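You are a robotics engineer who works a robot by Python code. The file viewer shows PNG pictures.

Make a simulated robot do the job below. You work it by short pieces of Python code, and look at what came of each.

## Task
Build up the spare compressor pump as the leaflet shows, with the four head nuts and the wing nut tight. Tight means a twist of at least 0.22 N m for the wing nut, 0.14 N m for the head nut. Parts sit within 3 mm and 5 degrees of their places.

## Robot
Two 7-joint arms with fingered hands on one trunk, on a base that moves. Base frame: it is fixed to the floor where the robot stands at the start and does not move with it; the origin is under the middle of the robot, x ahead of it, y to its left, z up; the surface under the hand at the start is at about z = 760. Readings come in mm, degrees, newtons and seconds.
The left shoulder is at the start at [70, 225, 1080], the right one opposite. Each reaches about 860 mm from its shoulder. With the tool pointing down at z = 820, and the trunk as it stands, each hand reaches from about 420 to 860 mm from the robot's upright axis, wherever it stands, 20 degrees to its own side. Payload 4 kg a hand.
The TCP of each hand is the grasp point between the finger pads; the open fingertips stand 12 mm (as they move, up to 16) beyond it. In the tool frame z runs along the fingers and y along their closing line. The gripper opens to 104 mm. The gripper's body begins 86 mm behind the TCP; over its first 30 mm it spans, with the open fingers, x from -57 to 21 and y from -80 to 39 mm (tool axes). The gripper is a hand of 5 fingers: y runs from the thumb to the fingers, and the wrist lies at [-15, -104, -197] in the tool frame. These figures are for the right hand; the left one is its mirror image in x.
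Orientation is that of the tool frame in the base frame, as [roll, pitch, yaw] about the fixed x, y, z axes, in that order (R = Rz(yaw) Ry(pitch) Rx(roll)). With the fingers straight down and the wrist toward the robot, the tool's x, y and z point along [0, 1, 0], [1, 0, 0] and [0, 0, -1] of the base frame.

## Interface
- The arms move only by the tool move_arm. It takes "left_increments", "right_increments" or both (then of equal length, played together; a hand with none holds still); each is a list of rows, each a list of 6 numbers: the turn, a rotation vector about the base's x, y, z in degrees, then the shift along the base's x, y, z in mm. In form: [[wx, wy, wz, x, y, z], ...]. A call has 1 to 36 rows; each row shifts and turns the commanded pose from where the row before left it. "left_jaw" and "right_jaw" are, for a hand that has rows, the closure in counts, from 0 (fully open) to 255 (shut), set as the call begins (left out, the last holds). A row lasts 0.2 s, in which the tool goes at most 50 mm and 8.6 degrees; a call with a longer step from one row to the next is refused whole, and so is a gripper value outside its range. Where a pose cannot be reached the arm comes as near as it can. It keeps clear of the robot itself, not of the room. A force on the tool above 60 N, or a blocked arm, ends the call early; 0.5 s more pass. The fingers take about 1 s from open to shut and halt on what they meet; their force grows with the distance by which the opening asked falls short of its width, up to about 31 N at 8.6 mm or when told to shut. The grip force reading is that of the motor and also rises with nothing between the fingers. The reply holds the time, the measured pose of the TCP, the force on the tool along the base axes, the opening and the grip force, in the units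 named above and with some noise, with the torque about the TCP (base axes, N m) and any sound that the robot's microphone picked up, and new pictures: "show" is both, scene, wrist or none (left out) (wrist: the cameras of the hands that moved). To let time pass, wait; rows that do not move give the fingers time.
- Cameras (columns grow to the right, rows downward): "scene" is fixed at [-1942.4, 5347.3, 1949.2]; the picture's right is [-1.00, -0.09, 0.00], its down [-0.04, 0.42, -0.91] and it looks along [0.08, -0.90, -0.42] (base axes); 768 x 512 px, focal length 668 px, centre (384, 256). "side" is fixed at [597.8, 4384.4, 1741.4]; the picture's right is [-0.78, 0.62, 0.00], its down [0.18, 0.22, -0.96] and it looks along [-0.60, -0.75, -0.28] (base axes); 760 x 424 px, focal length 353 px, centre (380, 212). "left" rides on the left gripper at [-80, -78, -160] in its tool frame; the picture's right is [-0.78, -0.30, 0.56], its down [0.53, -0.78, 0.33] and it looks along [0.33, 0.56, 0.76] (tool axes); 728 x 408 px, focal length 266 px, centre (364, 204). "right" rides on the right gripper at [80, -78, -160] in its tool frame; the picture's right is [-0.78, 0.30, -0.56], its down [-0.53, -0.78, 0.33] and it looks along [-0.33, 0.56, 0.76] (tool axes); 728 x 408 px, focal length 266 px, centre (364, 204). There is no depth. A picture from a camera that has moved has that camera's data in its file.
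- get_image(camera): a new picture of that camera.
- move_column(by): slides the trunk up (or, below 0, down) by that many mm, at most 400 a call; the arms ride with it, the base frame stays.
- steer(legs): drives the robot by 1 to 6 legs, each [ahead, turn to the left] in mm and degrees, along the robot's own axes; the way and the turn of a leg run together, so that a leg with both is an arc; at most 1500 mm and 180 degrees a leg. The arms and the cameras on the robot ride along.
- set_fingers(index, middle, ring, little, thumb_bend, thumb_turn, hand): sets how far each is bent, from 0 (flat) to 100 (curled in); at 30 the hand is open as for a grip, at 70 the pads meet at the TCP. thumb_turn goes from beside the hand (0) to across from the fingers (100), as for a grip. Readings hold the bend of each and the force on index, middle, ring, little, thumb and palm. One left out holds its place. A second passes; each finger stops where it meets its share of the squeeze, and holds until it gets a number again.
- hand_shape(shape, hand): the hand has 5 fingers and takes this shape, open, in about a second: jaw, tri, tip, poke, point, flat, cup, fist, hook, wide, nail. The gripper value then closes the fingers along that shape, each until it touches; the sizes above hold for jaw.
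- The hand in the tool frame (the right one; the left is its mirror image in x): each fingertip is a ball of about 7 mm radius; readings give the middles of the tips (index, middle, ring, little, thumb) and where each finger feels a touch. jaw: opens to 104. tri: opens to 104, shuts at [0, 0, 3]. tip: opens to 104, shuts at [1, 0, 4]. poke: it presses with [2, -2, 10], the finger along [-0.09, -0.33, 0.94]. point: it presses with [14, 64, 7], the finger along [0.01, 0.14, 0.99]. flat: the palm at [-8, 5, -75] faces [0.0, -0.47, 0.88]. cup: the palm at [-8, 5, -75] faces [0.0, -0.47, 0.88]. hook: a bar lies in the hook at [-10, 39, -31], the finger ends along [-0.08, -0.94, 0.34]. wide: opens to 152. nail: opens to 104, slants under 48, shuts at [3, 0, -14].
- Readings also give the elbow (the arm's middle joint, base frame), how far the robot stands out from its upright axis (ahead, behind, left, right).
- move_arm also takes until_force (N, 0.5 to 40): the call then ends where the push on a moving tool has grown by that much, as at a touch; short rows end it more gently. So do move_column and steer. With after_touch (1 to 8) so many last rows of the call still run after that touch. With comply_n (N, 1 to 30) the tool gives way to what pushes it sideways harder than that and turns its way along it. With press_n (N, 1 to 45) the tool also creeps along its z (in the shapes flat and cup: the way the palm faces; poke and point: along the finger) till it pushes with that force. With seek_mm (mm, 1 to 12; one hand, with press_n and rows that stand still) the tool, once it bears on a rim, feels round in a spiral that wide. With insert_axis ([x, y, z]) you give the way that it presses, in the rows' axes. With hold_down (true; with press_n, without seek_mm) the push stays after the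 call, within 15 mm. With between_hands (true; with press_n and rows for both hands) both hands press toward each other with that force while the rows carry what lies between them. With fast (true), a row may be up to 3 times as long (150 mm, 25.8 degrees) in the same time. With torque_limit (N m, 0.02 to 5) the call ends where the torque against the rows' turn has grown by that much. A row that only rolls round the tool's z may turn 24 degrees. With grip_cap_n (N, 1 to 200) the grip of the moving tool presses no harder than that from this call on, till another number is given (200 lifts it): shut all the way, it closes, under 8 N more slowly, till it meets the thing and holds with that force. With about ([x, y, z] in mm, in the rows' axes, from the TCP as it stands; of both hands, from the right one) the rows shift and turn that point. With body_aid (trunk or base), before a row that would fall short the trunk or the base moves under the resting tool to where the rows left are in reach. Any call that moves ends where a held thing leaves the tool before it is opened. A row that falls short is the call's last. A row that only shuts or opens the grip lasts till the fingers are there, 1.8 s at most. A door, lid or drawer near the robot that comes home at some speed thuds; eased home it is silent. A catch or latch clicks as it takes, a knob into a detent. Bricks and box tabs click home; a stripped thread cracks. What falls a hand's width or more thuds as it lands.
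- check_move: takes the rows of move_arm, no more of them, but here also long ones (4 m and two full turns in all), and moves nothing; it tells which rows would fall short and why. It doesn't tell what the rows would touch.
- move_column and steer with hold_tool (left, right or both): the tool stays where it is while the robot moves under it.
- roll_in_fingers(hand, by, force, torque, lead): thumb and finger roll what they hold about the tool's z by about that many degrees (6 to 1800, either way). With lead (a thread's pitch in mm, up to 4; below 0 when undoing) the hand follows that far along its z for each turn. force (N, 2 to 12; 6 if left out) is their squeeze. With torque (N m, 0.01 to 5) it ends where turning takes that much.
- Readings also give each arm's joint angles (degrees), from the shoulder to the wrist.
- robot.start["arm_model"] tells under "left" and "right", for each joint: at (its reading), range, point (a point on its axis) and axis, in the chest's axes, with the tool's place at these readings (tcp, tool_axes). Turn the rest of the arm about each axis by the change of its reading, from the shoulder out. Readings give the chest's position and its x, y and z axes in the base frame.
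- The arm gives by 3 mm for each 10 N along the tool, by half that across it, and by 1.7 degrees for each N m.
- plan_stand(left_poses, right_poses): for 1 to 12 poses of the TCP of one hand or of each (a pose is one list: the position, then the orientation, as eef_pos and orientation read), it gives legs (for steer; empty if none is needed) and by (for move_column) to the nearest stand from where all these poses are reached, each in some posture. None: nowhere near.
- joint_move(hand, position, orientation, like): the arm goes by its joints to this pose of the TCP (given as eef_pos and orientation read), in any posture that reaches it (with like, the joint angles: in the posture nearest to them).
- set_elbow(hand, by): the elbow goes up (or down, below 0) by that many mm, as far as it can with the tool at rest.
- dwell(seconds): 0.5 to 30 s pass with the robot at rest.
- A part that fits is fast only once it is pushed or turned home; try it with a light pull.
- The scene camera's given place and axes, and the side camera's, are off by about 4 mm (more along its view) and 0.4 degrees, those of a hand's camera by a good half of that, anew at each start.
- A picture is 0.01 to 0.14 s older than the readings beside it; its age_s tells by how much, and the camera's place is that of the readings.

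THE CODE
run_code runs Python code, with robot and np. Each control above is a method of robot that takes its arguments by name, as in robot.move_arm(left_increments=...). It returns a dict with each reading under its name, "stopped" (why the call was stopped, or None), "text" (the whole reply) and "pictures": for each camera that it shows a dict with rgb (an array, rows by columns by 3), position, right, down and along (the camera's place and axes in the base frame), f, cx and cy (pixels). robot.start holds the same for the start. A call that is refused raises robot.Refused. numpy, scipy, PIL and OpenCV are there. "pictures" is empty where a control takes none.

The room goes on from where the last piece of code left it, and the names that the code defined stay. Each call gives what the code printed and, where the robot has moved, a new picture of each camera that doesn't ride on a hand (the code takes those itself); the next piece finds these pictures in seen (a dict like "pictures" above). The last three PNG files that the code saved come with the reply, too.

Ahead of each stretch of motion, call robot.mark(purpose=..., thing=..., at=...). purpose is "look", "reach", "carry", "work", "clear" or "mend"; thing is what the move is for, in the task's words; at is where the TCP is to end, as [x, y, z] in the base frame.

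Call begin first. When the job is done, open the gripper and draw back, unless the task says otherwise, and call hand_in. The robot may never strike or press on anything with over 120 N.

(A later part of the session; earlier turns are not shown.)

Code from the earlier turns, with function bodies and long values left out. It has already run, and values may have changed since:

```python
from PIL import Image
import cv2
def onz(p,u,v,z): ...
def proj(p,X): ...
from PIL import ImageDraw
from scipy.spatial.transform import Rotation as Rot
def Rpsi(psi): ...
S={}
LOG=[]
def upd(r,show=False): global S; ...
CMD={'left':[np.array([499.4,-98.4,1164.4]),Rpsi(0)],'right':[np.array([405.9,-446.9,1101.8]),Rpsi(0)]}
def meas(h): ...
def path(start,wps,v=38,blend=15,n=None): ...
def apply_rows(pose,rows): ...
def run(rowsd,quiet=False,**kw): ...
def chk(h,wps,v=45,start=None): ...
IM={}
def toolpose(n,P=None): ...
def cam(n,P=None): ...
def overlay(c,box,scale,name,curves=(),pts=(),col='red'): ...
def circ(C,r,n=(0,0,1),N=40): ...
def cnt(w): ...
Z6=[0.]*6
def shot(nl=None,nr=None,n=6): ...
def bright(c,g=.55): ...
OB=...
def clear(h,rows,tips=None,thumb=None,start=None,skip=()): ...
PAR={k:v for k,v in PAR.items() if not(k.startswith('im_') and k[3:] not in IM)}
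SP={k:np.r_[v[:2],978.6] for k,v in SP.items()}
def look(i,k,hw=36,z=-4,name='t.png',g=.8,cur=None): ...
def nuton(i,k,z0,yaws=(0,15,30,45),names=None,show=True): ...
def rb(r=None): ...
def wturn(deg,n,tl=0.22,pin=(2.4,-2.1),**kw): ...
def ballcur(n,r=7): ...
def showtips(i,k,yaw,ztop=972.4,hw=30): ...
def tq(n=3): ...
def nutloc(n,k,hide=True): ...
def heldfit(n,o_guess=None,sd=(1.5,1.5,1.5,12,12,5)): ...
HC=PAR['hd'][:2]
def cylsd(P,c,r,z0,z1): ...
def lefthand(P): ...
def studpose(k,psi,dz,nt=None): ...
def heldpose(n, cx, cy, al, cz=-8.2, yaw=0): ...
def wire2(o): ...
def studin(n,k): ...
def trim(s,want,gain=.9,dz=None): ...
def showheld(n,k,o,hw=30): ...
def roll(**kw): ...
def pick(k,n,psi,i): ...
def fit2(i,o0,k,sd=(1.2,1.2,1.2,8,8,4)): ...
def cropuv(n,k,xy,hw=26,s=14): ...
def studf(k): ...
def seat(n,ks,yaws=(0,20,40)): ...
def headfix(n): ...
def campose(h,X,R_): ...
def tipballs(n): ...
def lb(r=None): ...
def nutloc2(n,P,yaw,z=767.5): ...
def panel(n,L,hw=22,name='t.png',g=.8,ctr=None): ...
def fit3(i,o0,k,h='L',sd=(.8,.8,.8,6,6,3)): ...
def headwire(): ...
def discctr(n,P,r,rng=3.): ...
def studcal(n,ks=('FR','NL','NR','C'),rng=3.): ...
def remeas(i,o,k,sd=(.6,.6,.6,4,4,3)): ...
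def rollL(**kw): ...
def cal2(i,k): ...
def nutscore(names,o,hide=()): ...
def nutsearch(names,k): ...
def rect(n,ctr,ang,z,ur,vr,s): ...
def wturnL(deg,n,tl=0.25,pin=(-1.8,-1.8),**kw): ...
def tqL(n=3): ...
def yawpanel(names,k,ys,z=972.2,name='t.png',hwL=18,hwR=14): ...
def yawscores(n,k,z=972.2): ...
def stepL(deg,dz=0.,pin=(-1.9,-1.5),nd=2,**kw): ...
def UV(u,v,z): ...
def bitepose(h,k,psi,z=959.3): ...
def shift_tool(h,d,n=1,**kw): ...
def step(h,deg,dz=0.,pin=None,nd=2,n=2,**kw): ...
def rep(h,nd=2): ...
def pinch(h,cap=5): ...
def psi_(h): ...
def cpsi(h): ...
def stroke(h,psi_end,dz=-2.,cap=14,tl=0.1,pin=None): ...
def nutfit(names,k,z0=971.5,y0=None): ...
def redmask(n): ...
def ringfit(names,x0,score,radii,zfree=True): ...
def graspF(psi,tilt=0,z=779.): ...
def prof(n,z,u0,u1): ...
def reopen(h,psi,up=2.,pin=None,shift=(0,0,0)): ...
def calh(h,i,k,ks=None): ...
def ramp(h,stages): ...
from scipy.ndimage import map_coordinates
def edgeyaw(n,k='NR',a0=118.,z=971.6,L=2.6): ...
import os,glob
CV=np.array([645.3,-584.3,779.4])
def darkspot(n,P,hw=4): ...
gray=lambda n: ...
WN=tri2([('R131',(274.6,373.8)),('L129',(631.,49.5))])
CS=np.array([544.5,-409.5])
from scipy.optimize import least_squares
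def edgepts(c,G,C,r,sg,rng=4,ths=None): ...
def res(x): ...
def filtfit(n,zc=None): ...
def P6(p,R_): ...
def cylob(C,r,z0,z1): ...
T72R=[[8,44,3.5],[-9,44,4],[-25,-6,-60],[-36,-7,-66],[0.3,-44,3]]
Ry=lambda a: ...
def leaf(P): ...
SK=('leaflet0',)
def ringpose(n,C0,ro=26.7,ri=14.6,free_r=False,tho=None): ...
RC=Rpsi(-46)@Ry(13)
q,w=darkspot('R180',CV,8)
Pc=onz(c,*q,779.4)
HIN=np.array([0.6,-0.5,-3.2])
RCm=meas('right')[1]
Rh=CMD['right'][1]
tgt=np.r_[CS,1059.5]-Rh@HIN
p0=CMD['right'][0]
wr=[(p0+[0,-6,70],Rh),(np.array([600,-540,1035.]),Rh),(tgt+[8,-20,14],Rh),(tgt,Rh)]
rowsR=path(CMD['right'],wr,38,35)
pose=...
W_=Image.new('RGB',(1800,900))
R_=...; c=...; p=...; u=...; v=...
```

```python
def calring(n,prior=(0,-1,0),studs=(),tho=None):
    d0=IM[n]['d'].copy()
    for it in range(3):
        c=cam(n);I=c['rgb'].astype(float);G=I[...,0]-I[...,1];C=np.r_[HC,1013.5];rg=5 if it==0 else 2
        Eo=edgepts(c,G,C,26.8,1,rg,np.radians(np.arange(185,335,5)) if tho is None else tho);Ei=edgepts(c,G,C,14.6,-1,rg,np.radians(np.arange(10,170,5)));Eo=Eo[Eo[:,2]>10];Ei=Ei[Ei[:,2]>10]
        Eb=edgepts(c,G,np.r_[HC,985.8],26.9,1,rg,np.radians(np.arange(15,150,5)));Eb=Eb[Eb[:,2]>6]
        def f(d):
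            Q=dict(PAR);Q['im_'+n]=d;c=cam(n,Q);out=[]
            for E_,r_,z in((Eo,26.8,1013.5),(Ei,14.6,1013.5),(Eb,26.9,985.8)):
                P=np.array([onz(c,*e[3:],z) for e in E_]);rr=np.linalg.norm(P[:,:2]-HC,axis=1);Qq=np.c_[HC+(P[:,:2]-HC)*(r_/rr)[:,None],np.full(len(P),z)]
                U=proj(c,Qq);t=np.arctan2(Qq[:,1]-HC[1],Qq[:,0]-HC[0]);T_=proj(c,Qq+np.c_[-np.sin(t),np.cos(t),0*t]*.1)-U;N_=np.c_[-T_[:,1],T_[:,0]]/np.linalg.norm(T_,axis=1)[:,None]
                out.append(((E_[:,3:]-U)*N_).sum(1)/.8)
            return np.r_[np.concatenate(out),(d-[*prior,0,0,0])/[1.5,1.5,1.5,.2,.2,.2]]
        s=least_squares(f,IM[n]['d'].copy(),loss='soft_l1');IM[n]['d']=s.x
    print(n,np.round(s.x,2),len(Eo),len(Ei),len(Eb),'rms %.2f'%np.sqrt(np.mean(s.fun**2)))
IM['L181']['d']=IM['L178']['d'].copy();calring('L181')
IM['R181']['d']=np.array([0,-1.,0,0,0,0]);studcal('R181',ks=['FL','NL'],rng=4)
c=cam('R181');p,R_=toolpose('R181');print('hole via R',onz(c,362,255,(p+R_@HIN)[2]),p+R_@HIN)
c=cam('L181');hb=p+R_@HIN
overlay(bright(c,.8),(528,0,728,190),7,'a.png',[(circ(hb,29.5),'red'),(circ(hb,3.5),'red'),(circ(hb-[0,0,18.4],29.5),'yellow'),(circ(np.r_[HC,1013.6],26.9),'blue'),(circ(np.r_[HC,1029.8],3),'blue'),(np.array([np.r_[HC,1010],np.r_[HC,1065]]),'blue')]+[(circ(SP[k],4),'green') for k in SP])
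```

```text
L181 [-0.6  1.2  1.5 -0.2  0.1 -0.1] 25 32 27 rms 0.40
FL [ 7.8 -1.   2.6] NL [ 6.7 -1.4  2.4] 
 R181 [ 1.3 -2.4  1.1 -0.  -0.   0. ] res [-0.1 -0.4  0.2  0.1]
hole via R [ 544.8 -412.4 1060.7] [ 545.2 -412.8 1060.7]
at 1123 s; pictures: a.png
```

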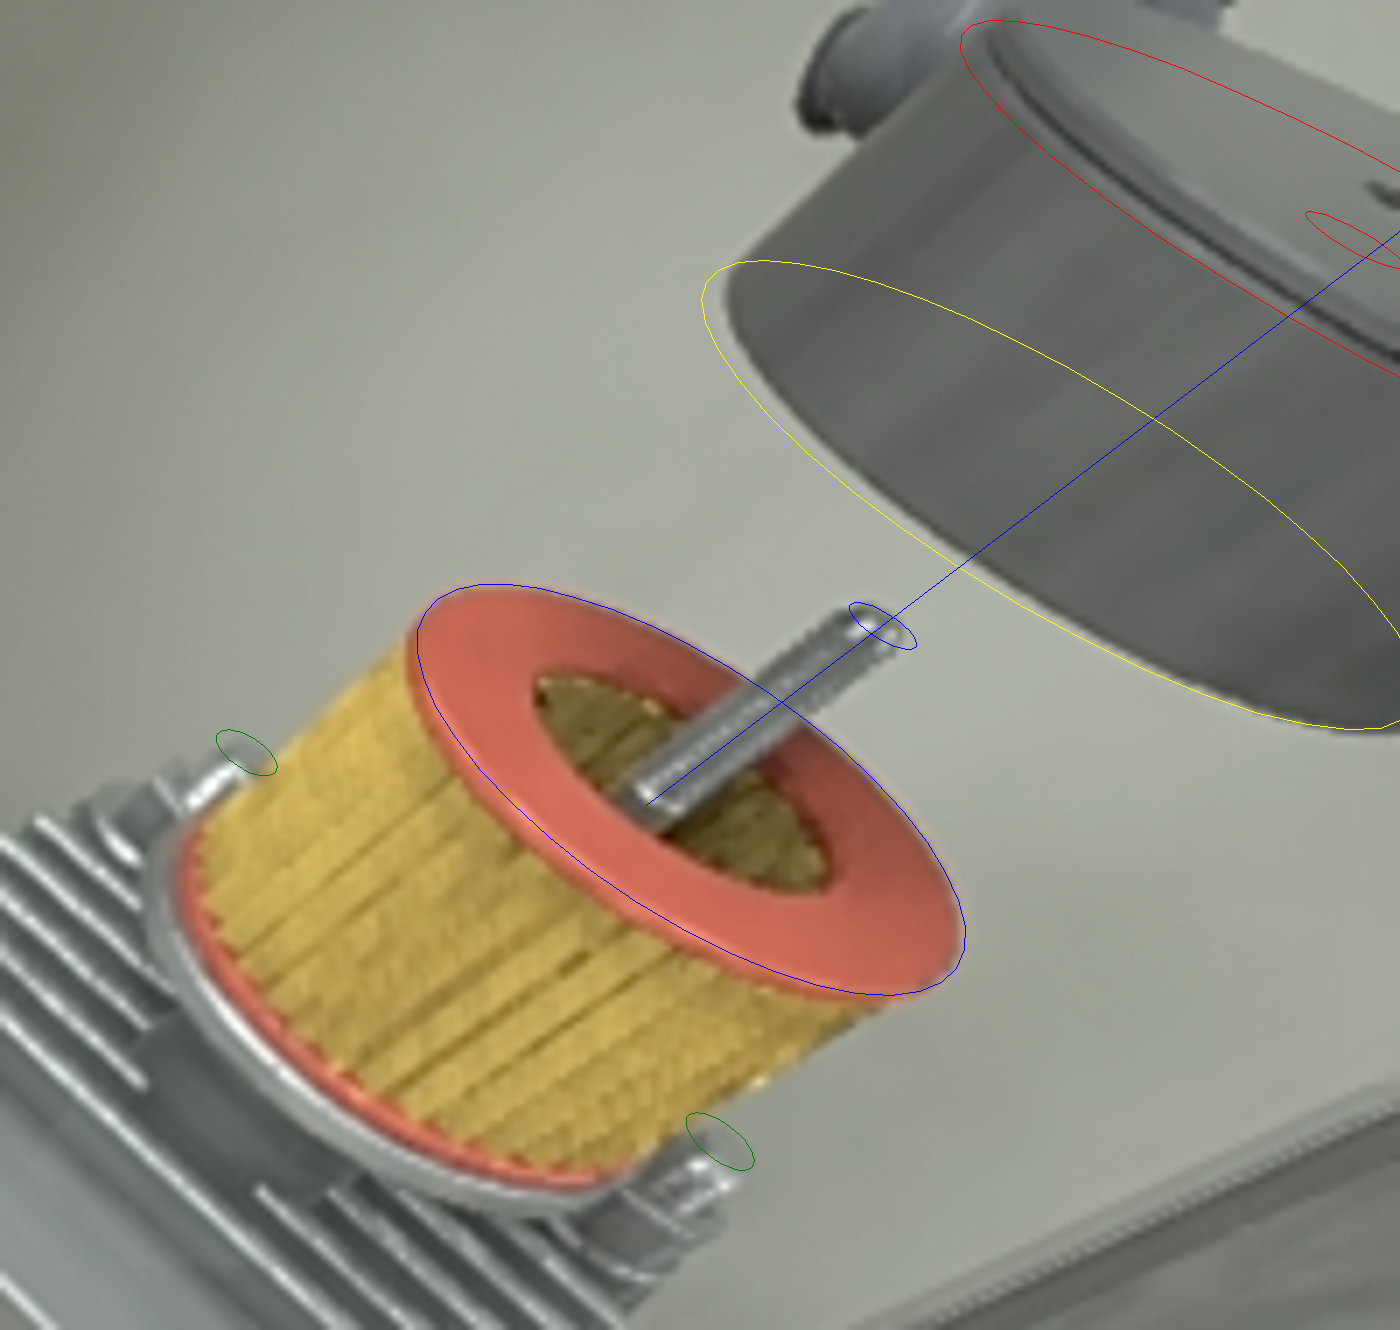

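```python
def nrm_res(c,E_,C,nn,r_):
    o=c['position'];e1=np.cross(nn,[0,1,0]);e1/=np.linalg.norm(e1);e2=np.cross(nn,e1);t=np.linspace(0,2*np.pi,721)
    U=proj(c,C+r_*(np.cos(t)[:,None]*e1+np.sin(t)[:,None]*e2));D=np.linalg.norm(E_[:,None,:]-U[None,:-1],axis=2);j=D.argmin(1);T_=U[j+1]-U[j];N_=np.c_[-T_[:,1],T_[:,0]]/np.linalg.norm(T_,axis=1)[:,None]
    return ((E_-U[j])*N_).sum(1)
def normedges(c,G,C,r_,ths,sg,rng=5):
    out=[]
    for t in np.radians(ths):
        P=C+r_*np.array([np.cos(t),np.sin(t),0]);U=proj(c,P);T_=proj(c,P+.1*np.array([-np.sin(t),np.cos(t),0]))-U;N_=np.array([-T_[1],T_[0]])/np.linalg.norm(T_)
        if N_@(U-proj(c,C))<0: N_=-N_
        s=np.arange(-rng,rng,.1);V=U+s[:,None]*N_
        if V[:,0].max()>726 or V[:,1].min()<2: continue
        g=map_coordinates(G,[V[:,1]-.5,V[:,0]-.5],order=3);d=sg*(g[10:]-g[:-10]);j=d.argmax();out.append((*V[j+5],d[j],np.degrees(t)))
    return np.array(out)
cL,cR=cam('L181'),cam('R181');GL=cL['rgb'].astype(float).mean(2);GR=cR['rgb'].astype(float).mean(2)
x0=np.array([545.2,-412.4,1063.2])
EbL=normedges(cL,GL,x0-[0,0,19.5],29.5,np.arange(-5,150,5),1);EbL=EbL[EbL[:,2]>10]
EtL=normedges(cL,GL,x0,29.5,np.arange(220,340,4),1,7);EtL=EtL[EtL[:,2]>5]
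EtR=normedges(cR,GR,x0,29.5,np.r_[np.arange(-30,20,4),np.arange(255,290,4)],1,4);EtR=EtR[EtR[:,2]>4]
EbR=normedges(cR,GR,x0-[0,0,19.5],29.5,np.arange(28,50,3),1,3);EbR=EbR[EbR[:,2]>5]
Ir=cR['rgb'].astype(float);EbR2=normedges(cR,Ir[...,0]-Ir[...,2],x0-[0,0,19.5],29.5,np.arange(55,115,4),1,4);EbR=np.r_[EbR.reshape(-1,4),EbR2[EbR2[:,2]>8]]
print(len(EbL),len(EtL),len(EtR),len(EbR))
def res(x):
    nn=np.array([x[3],x[4],1.]);nn/=np.linalg.norm(nn);B=x[:3]-nn*x[6]
    return np.r_[nrm_res(cL,EbL[:,:2],B,nn,x[5])/1.,nrm_res(cL,EtL[:,:2],x[:3],nn,x[5]-.5)/2.,nrm_res(cR,EtR[:,:2],x[:3],nn,x[5]-.3)/.6,nrm_res(cR,EbR[:,:2],B,nn,x[5])/.6,(proj(cR,x[:3])-[362.2,254.6])/.15,(x[6]-19.5)/.7]
f=least_squares(res,np.r_[x0,0,0,29.5,19.5],loss='soft_l1');x=f.x;print(np.round(x[:3],1),'tilt',np.round(np.degrees(x[3:5]),1),np.round(x[5:],1),'rms',np.sqrt(np.mean(f.fun**2)))
nn=np.array([x[3],x[4],1.]);nn/=np.linalg.norm(nn);B=x[:3]-nn*x[6];print('bottom',B,'HC',HC)
W_=Image.new('RGB',(1800,900))
for j,(c,box) in enumerate([(cL,(578,0,728,150)),(cR,(280,175,430,325))]):
    overlay(bright(c,.8),box,6,'t.png',[(circ(x[:3],x[5],nn),'red'),(circ(x[:3],3.5,nn),'red'),(circ(B,x[5],nn),'yellow')]);W_.paste(Image.open('t.png'),(900*j,0))
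W_.save('a.png');os.remove('t.png')
```

```text
31 3 22 21
[ 544.8 -411.4 1063.1] tilt [-1.1  0.6] [29.3 19.8] rms 1.1945671443516925
bottom [ 545.2 -411.7 1043.4] HC [ 544.1 -410.8]
at 1123 s; pictures: a.png
```

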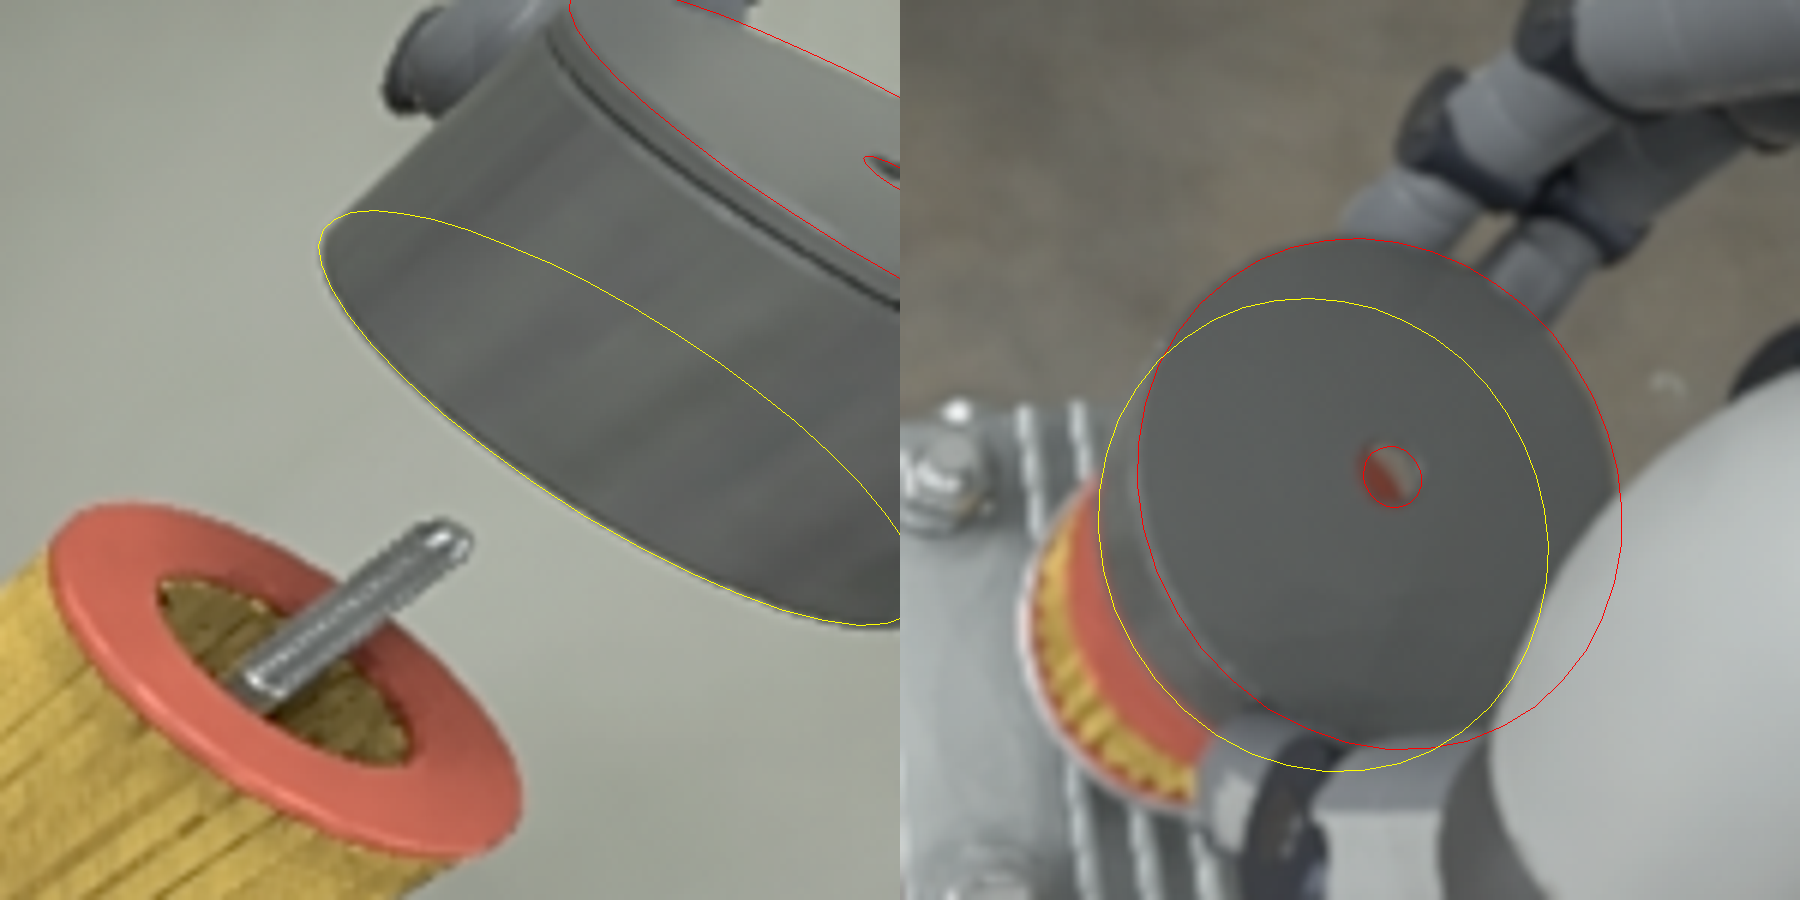

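```python
rows=[[0,0,0,-0.45,0.35,-9]]*2+[[0,0,0,0,0,-5]]*2+[[0,0,0,0,0,-2.5]]*9
r=run({'right':rows},until_force=3);print(S['right_finger forces'],S.get('right_touch'))
shot(nl='L182',nr='R182',n=8)
def two(i,hwl=75,hwr=75,z=1015,curves=(),g=.8,name='a.png'):
    W_=Image.new('RGB',(1800,900))
    for j,(n,hw) in enumerate([('L%d'%i,hwl),('R%d'%i,hwr)]):
        if n not in IM: continue
        c=cam(n);u,v=proj(c,np.r_[HC,z]).astype(int);u=min(u,728-hw);v=max(v,hw)
        overlay(bright(c,g),(u-hw,v-hw,u+hw,v+hw),450//hw,'t_.png',curves);W_.paste(Image.open('t_.png'),(900*j,0))
    W_.save(name);os.remove('t_.png')
two(182)
```

```text
STOPPED: stopped in row 13 (right hand): the force on the tool changed by as much as was asked; the commanded pose now lies on the row's line, as far along as the tool got
right t 1126.4 pos [543.2, -411.3, 1010.5] cmd [ 543.2 -411.3 1010.5] rpy [179.8, -12.9, 44.5] F [0.0, -0.1, 1.0] T [-0.01, -0.05, 0.03] 
  w 51.2 gf 9.1 [4.6, 4.4, 0.0, 0.0, 8.3, 0.0] q [81.8, 31.9, -61.1, 107.4, 52.9, -99.6, 81.9] el [213.0, -557.7, 1066.4] chest z 1096.7
  >> right_touch: [[7.2, 27.4, 4.5], [-8.4, 27.2, 4.0], -, -, [0.5, -28.5, 4.1]] | right joints allow a turn about the tool's z of: [130.0, -220.0] | stopped in row 13 (right hand): the force on the tool changed by as much as was asked; the commanded pose now lies on the row's line, as far along as the tool got
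[4.6, 4.4, 0.0, 0.0, 8.3, 0.0] [[7.2, 27.4, 4.5], [-8.4, 27.2, 4.0], None, None, [0.5, -28.5, 4.1]]
at 1126 s; pictures: scene, side, a.png
```

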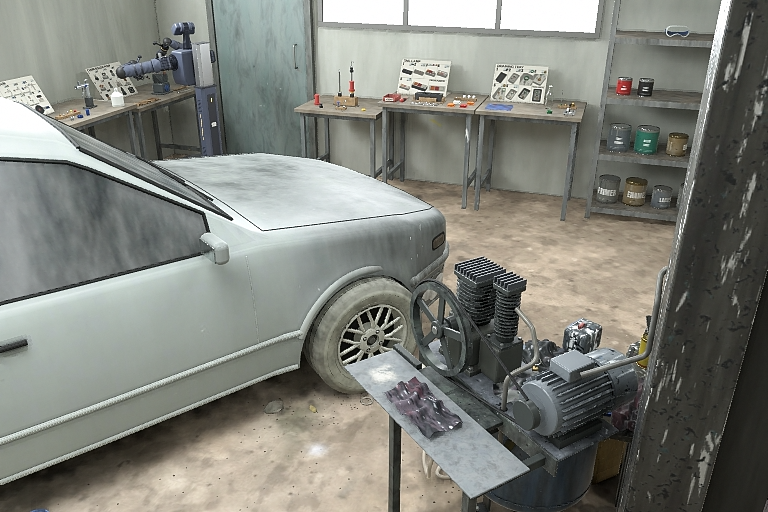

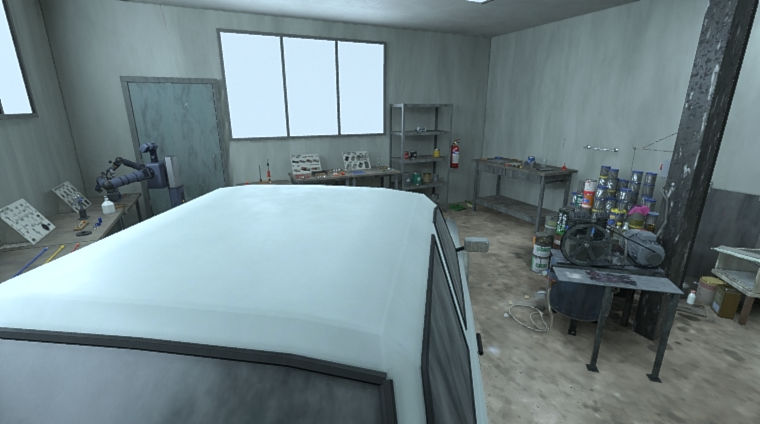

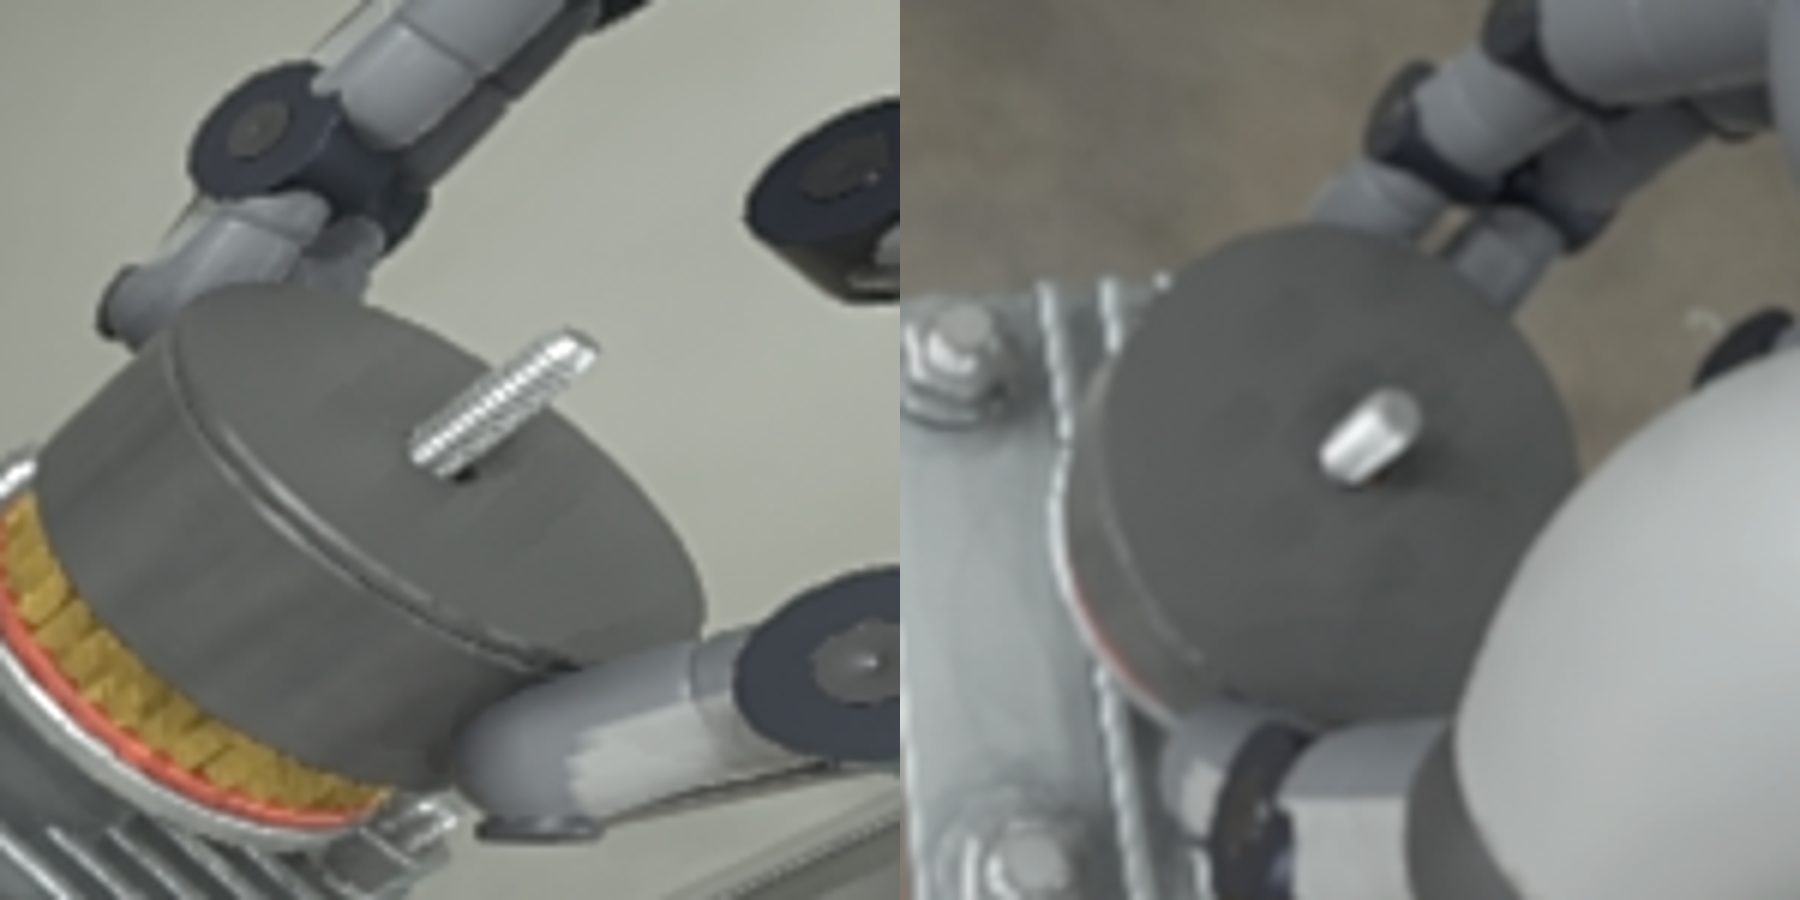

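```python
for i,l in enumerate(LOG):
    if 'fingers rolled' in l:
        pl=LOG[i-1];h='right' if abs(l['right_eef_pos'][2]-975)<20 and np.hypot(l['right_eef_pos'][0]-544,l['right_eef_pos'][1]+410)<70 else 'left'
        print(l['time'],'dt %.1f'%(l['time']-pl['time']),h,l[h+'_shape'],l['fingers rolled'],l.get('strokes'),pl[h+'_eef_pos'],'->',l[h+'_eef_pos'],str(l['stopped'])[:110],l.get('heard'))
print([(l['time'],l['heard']) for l in LOG if l.get('heard')])
```

```text
265.3 dt 38.0 right nail 725.0 19 [571.4, -449.5, 967.9] -> [570.8, -450.1, 965.4] None None
311.4 dt 45.5 right nail 785.0 19 [571.8, -449.5, 963.1] -> [572.1, -450.9, 957.8] it turns too hard, or the strokes slip, at about 0.14 N m None
430.5 dt 49.9 right nail 899.0 24 [521.5, -368.9, 965.8] -> [522.4, -371.1, 965.6] None None
469.3 dt 38.3 right nail 531.0 18 [521.9, -370.9, 961.8] -> [521.3, -370.3, 962.5] it turns too hard, or the strokes slip, at about 0.27 N m None
541.3 dt 57.4 right nail 1019.0 29 [505.2, -435.4, 967.1] -> [504.4, -436.1, 963.7] None None
576.3 dt 34.5 right nail 446.0 16 [505.0, -435.4, 961.2] -> [504.8, -435.4, 962.6] it turns too hard, or the strokes slip, at about 0.51 N m None
655.6 dt 49.7 left nail 798.0 24 [588.2, -383.6, 964.4] -> [587.1, -382.6, 961.2] None None
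699.8 dt 44.2 left nail 640.0 21 [587.1, -382.6, 961.2] -> [587.9, -381.2, 962.1] None None
727.2 dt 26.9 left nail 359.0 12 [587.9, -383.5, 960.7] -> [587.9, -383.1, 960.3] None None
769.5 dt 7.1 left nail 40.0 2 [587.0, -384.1, 958.8] -> [587.2, -383.9, 958.9] it turns too hard, or the strokes slip, at about 0.05 N m None
823.5 dt 12.8 left nail 240.0 6 [521.2, -366.2, 958.8] -> [521.3, -366.8, 958.2] it turns too hard, or the strokes slip, at about 0.22 N m None
864.7 dt 24.4 left nail 379.0 12 [520.7, -364.6, 959.2] -> [520.8, -366.7, 959.0] None None
1017.4 dt 11.0 right nail 141.0 4 [502.7, -436.6, 960.7] -> [503.0, -436.2, 960.7] it turns too hard, or the strokes slip, at about 0.18 N m None
[(590.5, 'thud')]
at 1126 s; pictures: none, as the robot has not moved
```

```python
OB['cover']=cylob(CS,29.6,997,1017)
p0=CMD['right'][0];Rh=CMD['right'][1]
RW=Rpsi(-10);HW=np.array([438.2,-681.5,812.])-RW@[2.5,-0.8,0]
wr=[(p0+[0,0,56],Rh),(np.array([500,-540,1050.]),Rpsi(-32)@Ry(8)),(HW+[0,15,70],RW),(HW,RW)]
rowsR=[Z6]+path(CMD['right'],wr,38,30);print(len(rowsR));clear('right',rowsR,tips=T72R,skip=SK)
print(robot.check_move(right_increments=rowsR)['text'].split('\n')[0])
chk('right',wr+[(HW-[0,0,49],RW)])
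```

```text
16
right {'studs': (20, 0, [-9, 44, 4]), 'table': (36, 15, [0, -44, 3]), 'cyl': (66, 0, [0, -44, 3]), 'head': (16, 0, [0, -44, 3]), 'filter': (4, 0, [1, -42, -8]), 'cstud': (21, 0, [3, -34, -41]), 'disc': (17, 0, [0, -44, 3]), 'cover': (1, 0, [1, -42, -8])}
every row is in reach
every row is in reach
right fingertips at the last pose, as now bent (base frame): [[472.0, -682.0, 759.0], [469.0, -698.0, 759.0], [430.0, -708.0, 828.0], [426.0, -719.0, 834.0], [404.0, -677.0, 760.0]]
at 1126 s; pictures: scene, side
```

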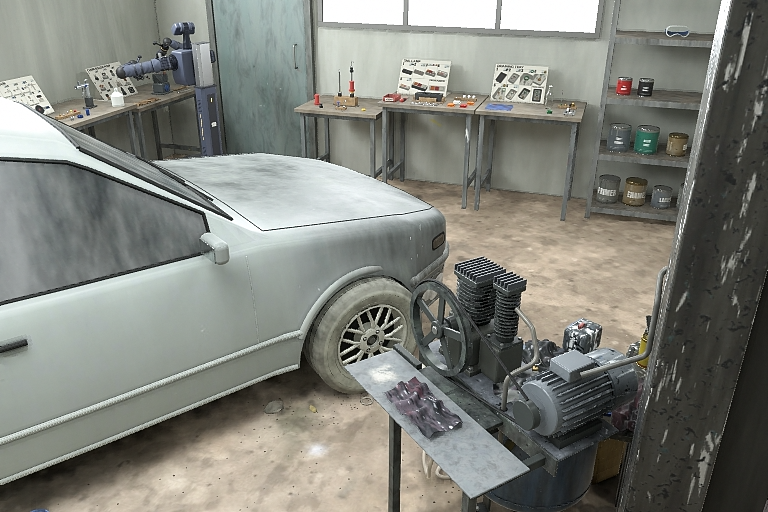

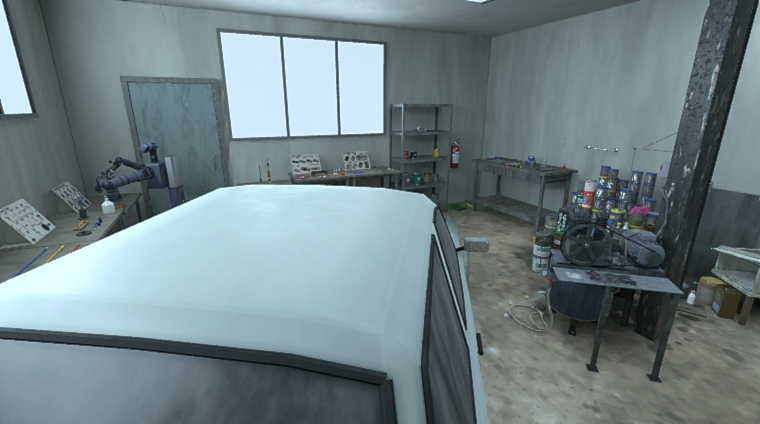

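```python
robot.mark(purpose='clear',thing='cover',at=[float(p0[0]),float(p0[1]),float(p0[2]+56)])
rowsR=[[0,0,0,0,0,0.5]]+rowsR
run({'right':rowsR[:6]},right_jaw=cnt(76),grip_cap_n=200) if False else None
robot.mark(purpose='reach',thing='wing nut',at=[float(HW[0]),float(HW[1]),764.])
run({'right':rowsR},right_jaw=cnt(76),grip_cap_n=200)
upd(robot.hand_shape(shape='nail',hand='right'))
shot(nl='L183',nr='R183',n=8)
W_=Image.new('RGB',(1800,900))
c=cam('L183');u,v=proj(c,np.r_[HC,1010]).astype(int);overlay(bright(c,.8),(u-75,v-75,u+75,v+75),6,'t_.png',[]);W_.paste(Image.open('t_.png'),(0,0))
c=cam('R183');u,v=proj(c,WN).astype(int);overlay(bright(c,.8),(u-45,v-45,u+45,v+45),10,'t_.png',[(circ(WN,7),'red')]);W_.paste(Image.open('t_.png'),(900,0));W_.save('a.png');os.remove('t_.png');print(u,v)
```

```text
right t 1131.1 pos [437.8, -682.7, 812.2] cmd [ 438.6 -684.1  812.5] rpy [-179.9, -0.1, 79.7] F [0.9, 0.6, -0.9] T [-0.01, 0.02, -0.01] 
  w 76.7 gf 0.1 [0.0, 0.1, 0.0, 0.1, 0.0, 0.0] q [56.5, 61.1, -56.7, 83.7, 75.7, -54.6, -2.4] el [33.6, -593.7, 1009.5] chest z 1094.9
  >> right joints allow a turn about the tool's z of: [170.0, -80.0]
336 261
at 1132 s; pictures: scene, side, a.png
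```

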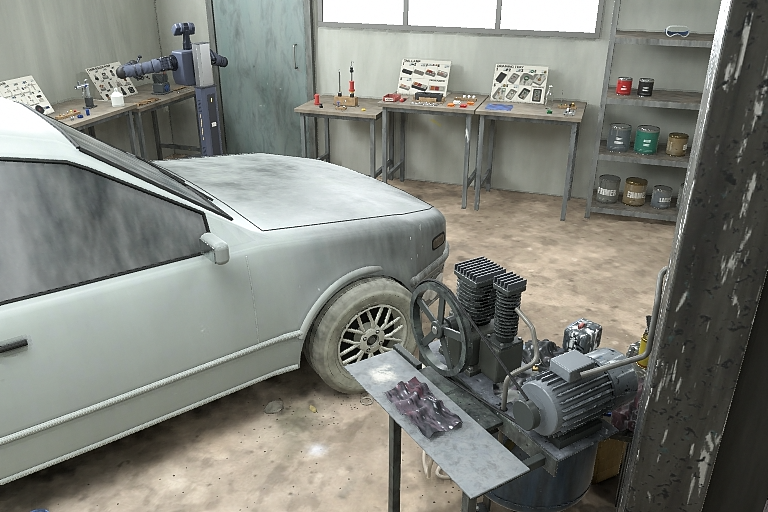

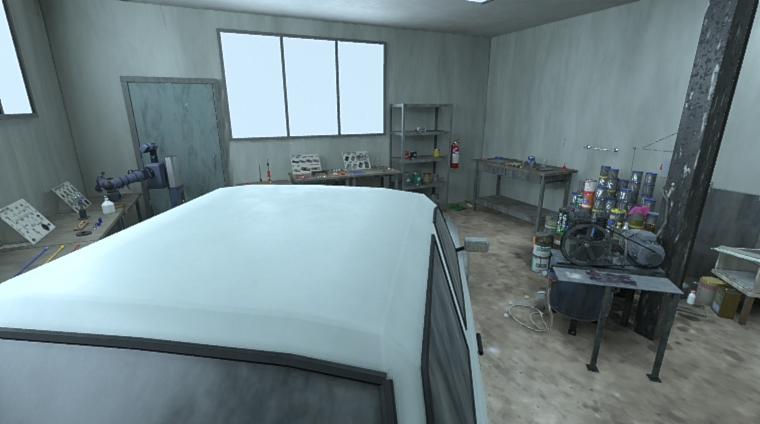

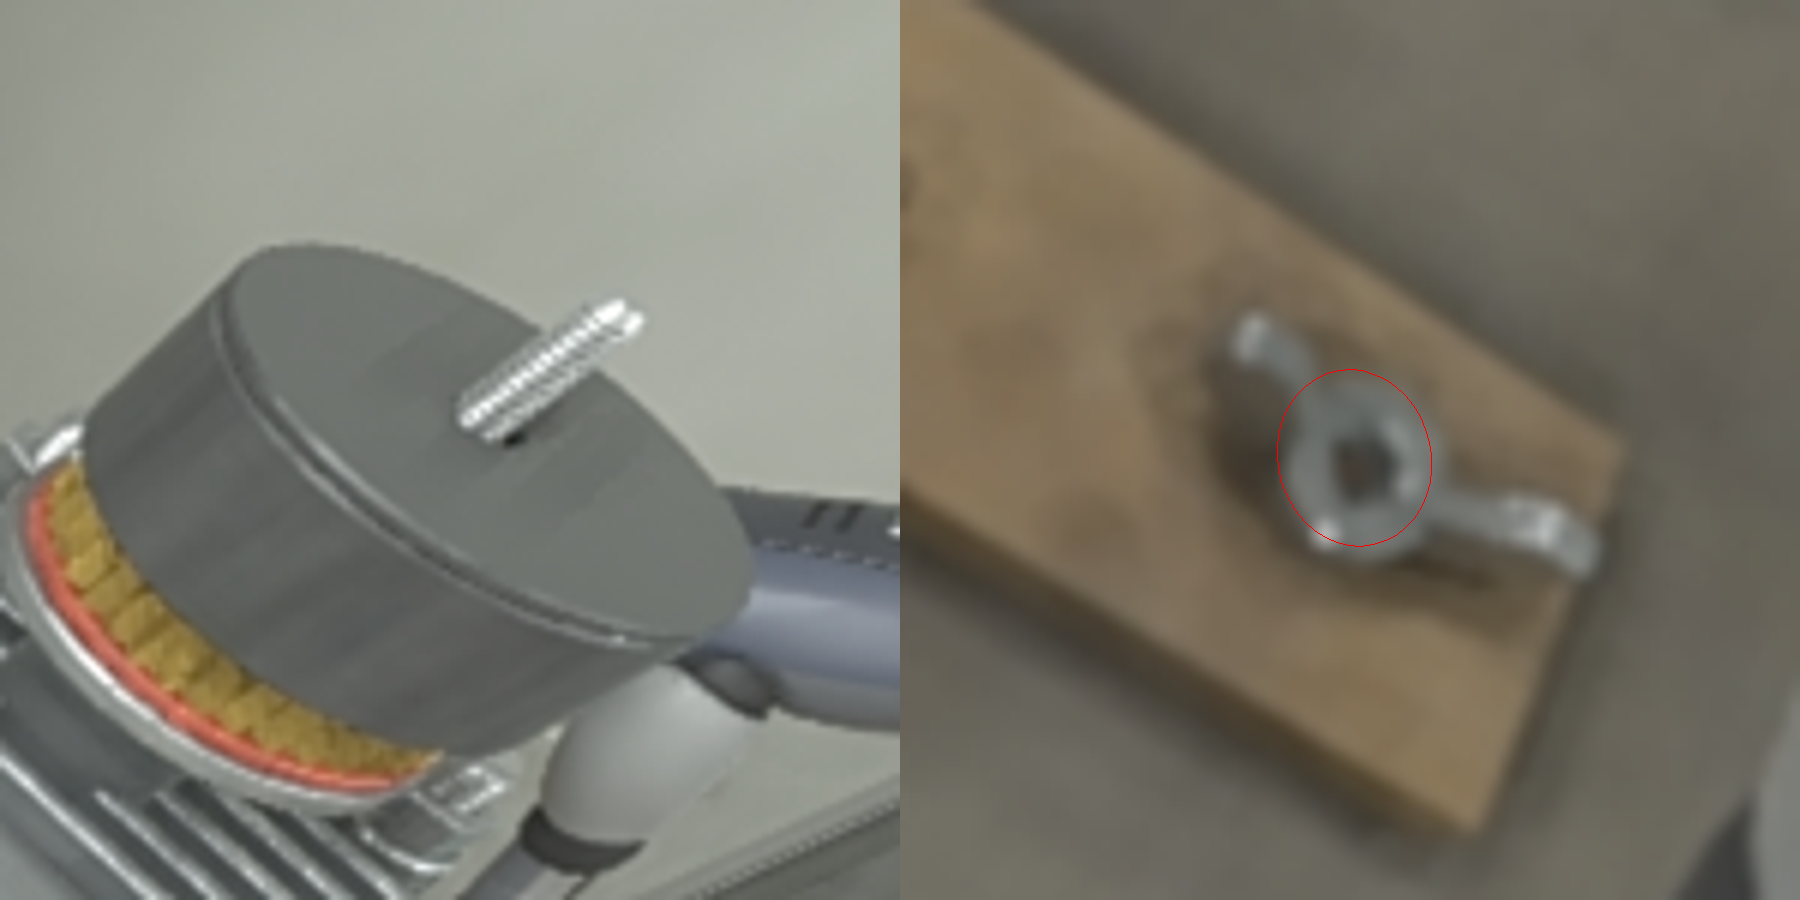

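```python
def wingwire(C,yaw,h=6.,R=7.,prof=((6,1),(18,8),(17,13),(13,13),(6,6)),t=1.6,nn=None):
    a=np.radians(yaw);e=np.array([np.cos(a),np.sin(a),0]);f=np.array([-e[1],e[0],0]);C=np.array(C,float);W=[circ(C,R),circ(C+[0,0,h],R),circ(C+[0,0,h],3)]
    for s in (1,-1):
        for tt in (t,-t): W.append(np.array([C+s*e*r+f*tt+[0,0,z] for r,z in list(prof)+[prof[0]]]))
    return W
names=['R183','R131','L129','R174']
def ctr(n,uv0): return (n,np.array(uv0))
c=cam('R183');print(onz(c,336-45+46.5,261-45+46.3,777.5))
def planeview(n,C,yaw,s=14,rr=(-26,26),zr=(-6,24)):
    c=cam(n);a=np.radians(yaw);e=np.array([np.cos(a),np.sin(a),0])
    U,V=np.meshgrid(np.arange(rr[0],rr[1],1/s),np.arange(zr[1],zr[0],-1/s));P=np.array(C)+U[...,None]*e+V[...,None]*np.array([0,0,1.]);uv=proj(c,P)-.5
    I=Image.fromarray(cv2.remap(bright(c,.8)['rgb'],uv[...,0].astype(np.float32),uv[...,1].astype(np.float32),cv2.INTER_CUBIC));d=ImageDraw.Draw(I)
    for x in range(int(np.ceil(rr[0]/5))*5,rr[1],5): X_=(x-rr[0])*s;d.line([X_,0,X_,8],fill='yellow');d.text((X_+2,8),str(x),fill='yellow')
    for y in range(int(np.ceil(zr[0]/5))*5,zr[1],5): Y_=(zr[1]-y)*s;d.line([0,Y_,8,Y_],fill='yellow');d.text((10,Y_-5),str(y),fill='yellow')
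    d.text((I.width-40,20),n,fill='red');return I
W_=Image.new('RGB',(1800,900))
for j,n in enumerate(names):
    c=cam(n);u,v=proj(c,WN).astype(int);hw=28 if n=='R183' else 22
    for k,cur in enumerate([[],[(w,'red') for w in wingwire([437.6,-682.8,771],79)]]):
        overlay(bright(c,.8),(u-hw,v-hw,u+hw,v+hw),225//hw,'t_.png',cur);W_.paste(Image.open('t_.png'),(450*j,450*k))
    print(n,np.round(c['position']),u,v)
W_.save('a.png');os.remove('t_.png')
planeview('R183',[437.6,-682.8,771],79).save('b.png')
```

```text
[ 437.7 -683.2  777.5]
R183 [ 378. -591.  968.] 336 261
R131 [ 431. -557. 1129.] 274 373
L129 [ 476. -376. 1119.] 631 49
R174 [ 517. -539. 1090.] 322 377
at 1132 s; pictures: a.png, b.png
```

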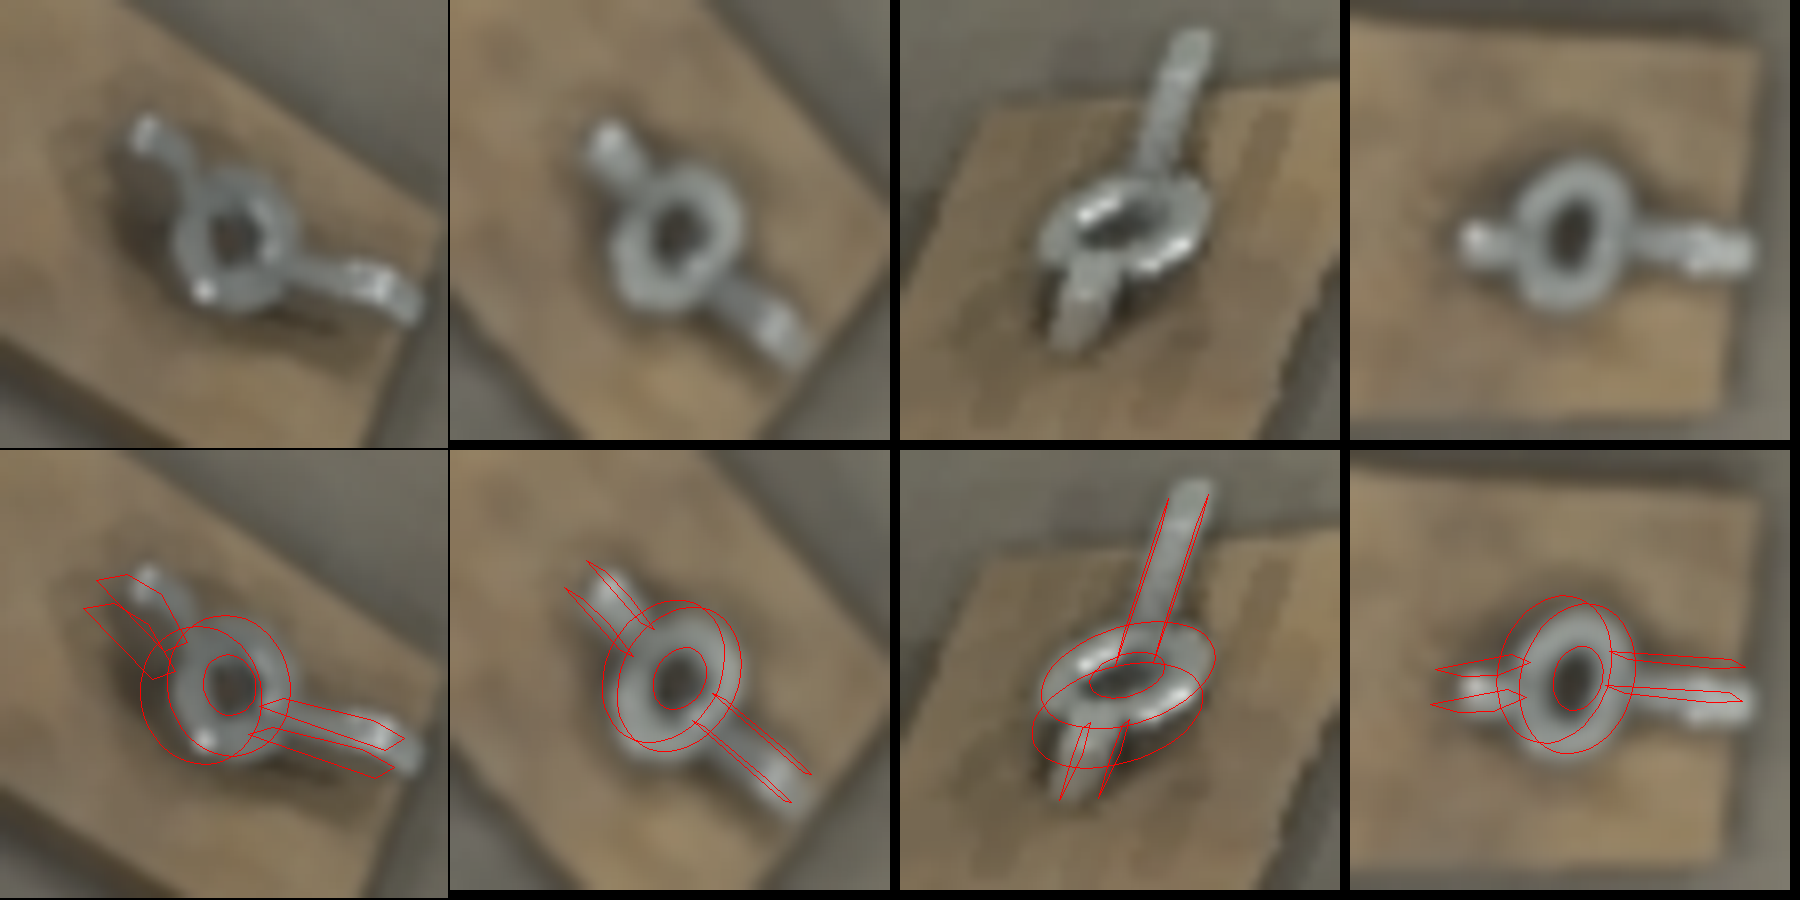

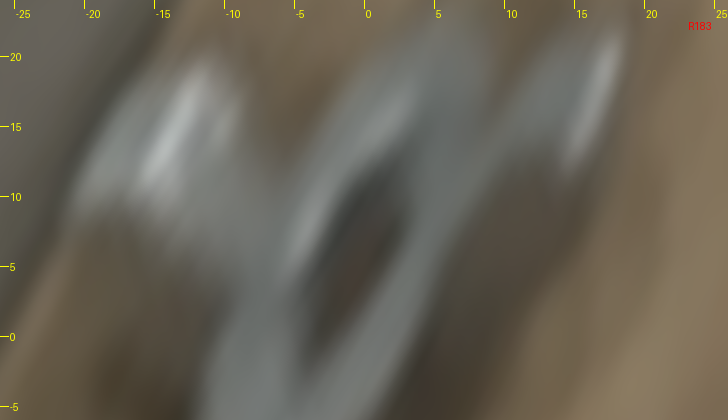

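```python
p,R_=toolpose('R183');want=np.array([437.7,-683.1,0])-R_@[2.8,-0.5,0];d=want-p;d[2]=771.5-S['right_eef_pos'][2];print(d)
w=np.array([.1,.22,.28,.22,.12,.06])
run({'right':[[0,0,0.1,*map(float,d*x)] for x in w]},right_jaw=cnt(23))
print(S['right_fingertips'])
shot(nr='R184',n=8)
def brightring(n,P0,r=5.2,rng=3):
    c=cam(n);I=c['rgb'].astype(float);G=I[...,2]-0.5*I[...,0];t=np.linspace(0,2*np.pi,36,endpoint=False);E=np.c_[np.cos(t),np.sin(t),0*t];best=(-1e9,)
    for dx in np.arange(-rng,rng+.01,.2):
        for dy in np.arange(-rng,rng+.01,.2):
            P=P0+[dx,dy,0];g=lambda rr:map_coordinates(G,(proj(c,P+E*rr)-.5).T[::-1],order=1).mean()
            s=g(r)-.5*g(1.5)-.5*g(8.5)
            if s>best[0]: best=(s,P)
    return best[1]
Pw=brightring('R184',np.array([437.7,-683.1,777.7]));p,R_=toolpose('R184');print(Pw,'in tool',(Pw-p)@R_)
c=cam('R184');u,v=proj(c,Pw).astype(int);overlay(bright(c,.8),(u-45,v-45,u+45,v+45),10,'a.png',[(circ(Pw,7),'red'),(circ(Pw,3),'red')])
```

```text
[  0.8  -3.4 -40.8]
right t 1133.8 pos [439.6, -685.8, 770.5] cmd [ 439.4 -687.5  771.7] rpy [-179.8, -0.2, 80.2] F [-0.5, 0.0, 0.4] T [-0.01, 0.02, 0.0] 
  w 25.9 gf 0.0 [0.1, 0.0, 0.0, 0.0, 0.1, 0.0] q [53.1, 58.9, -57.2, 79.7, 75.6, -50.2, -5.6] el [42.1, -590.2, 992.4] chest z 1094.9
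  >> right joints allow a turn about the tool's z of: [160.0, -70.0]
[[2.1, 19.0, -14.3], [-9.3, -4.4, -46.8], [-25.3, -7.5, -56.0], [-35.8, -8.1, -61.9], [1.3, -22.4, -14.8]]
[ 436.9 -680.9  777.7] in tool [ 3.6 -3.5 -6.9]
at 1134 s; pictures: scene, side, a.png
```

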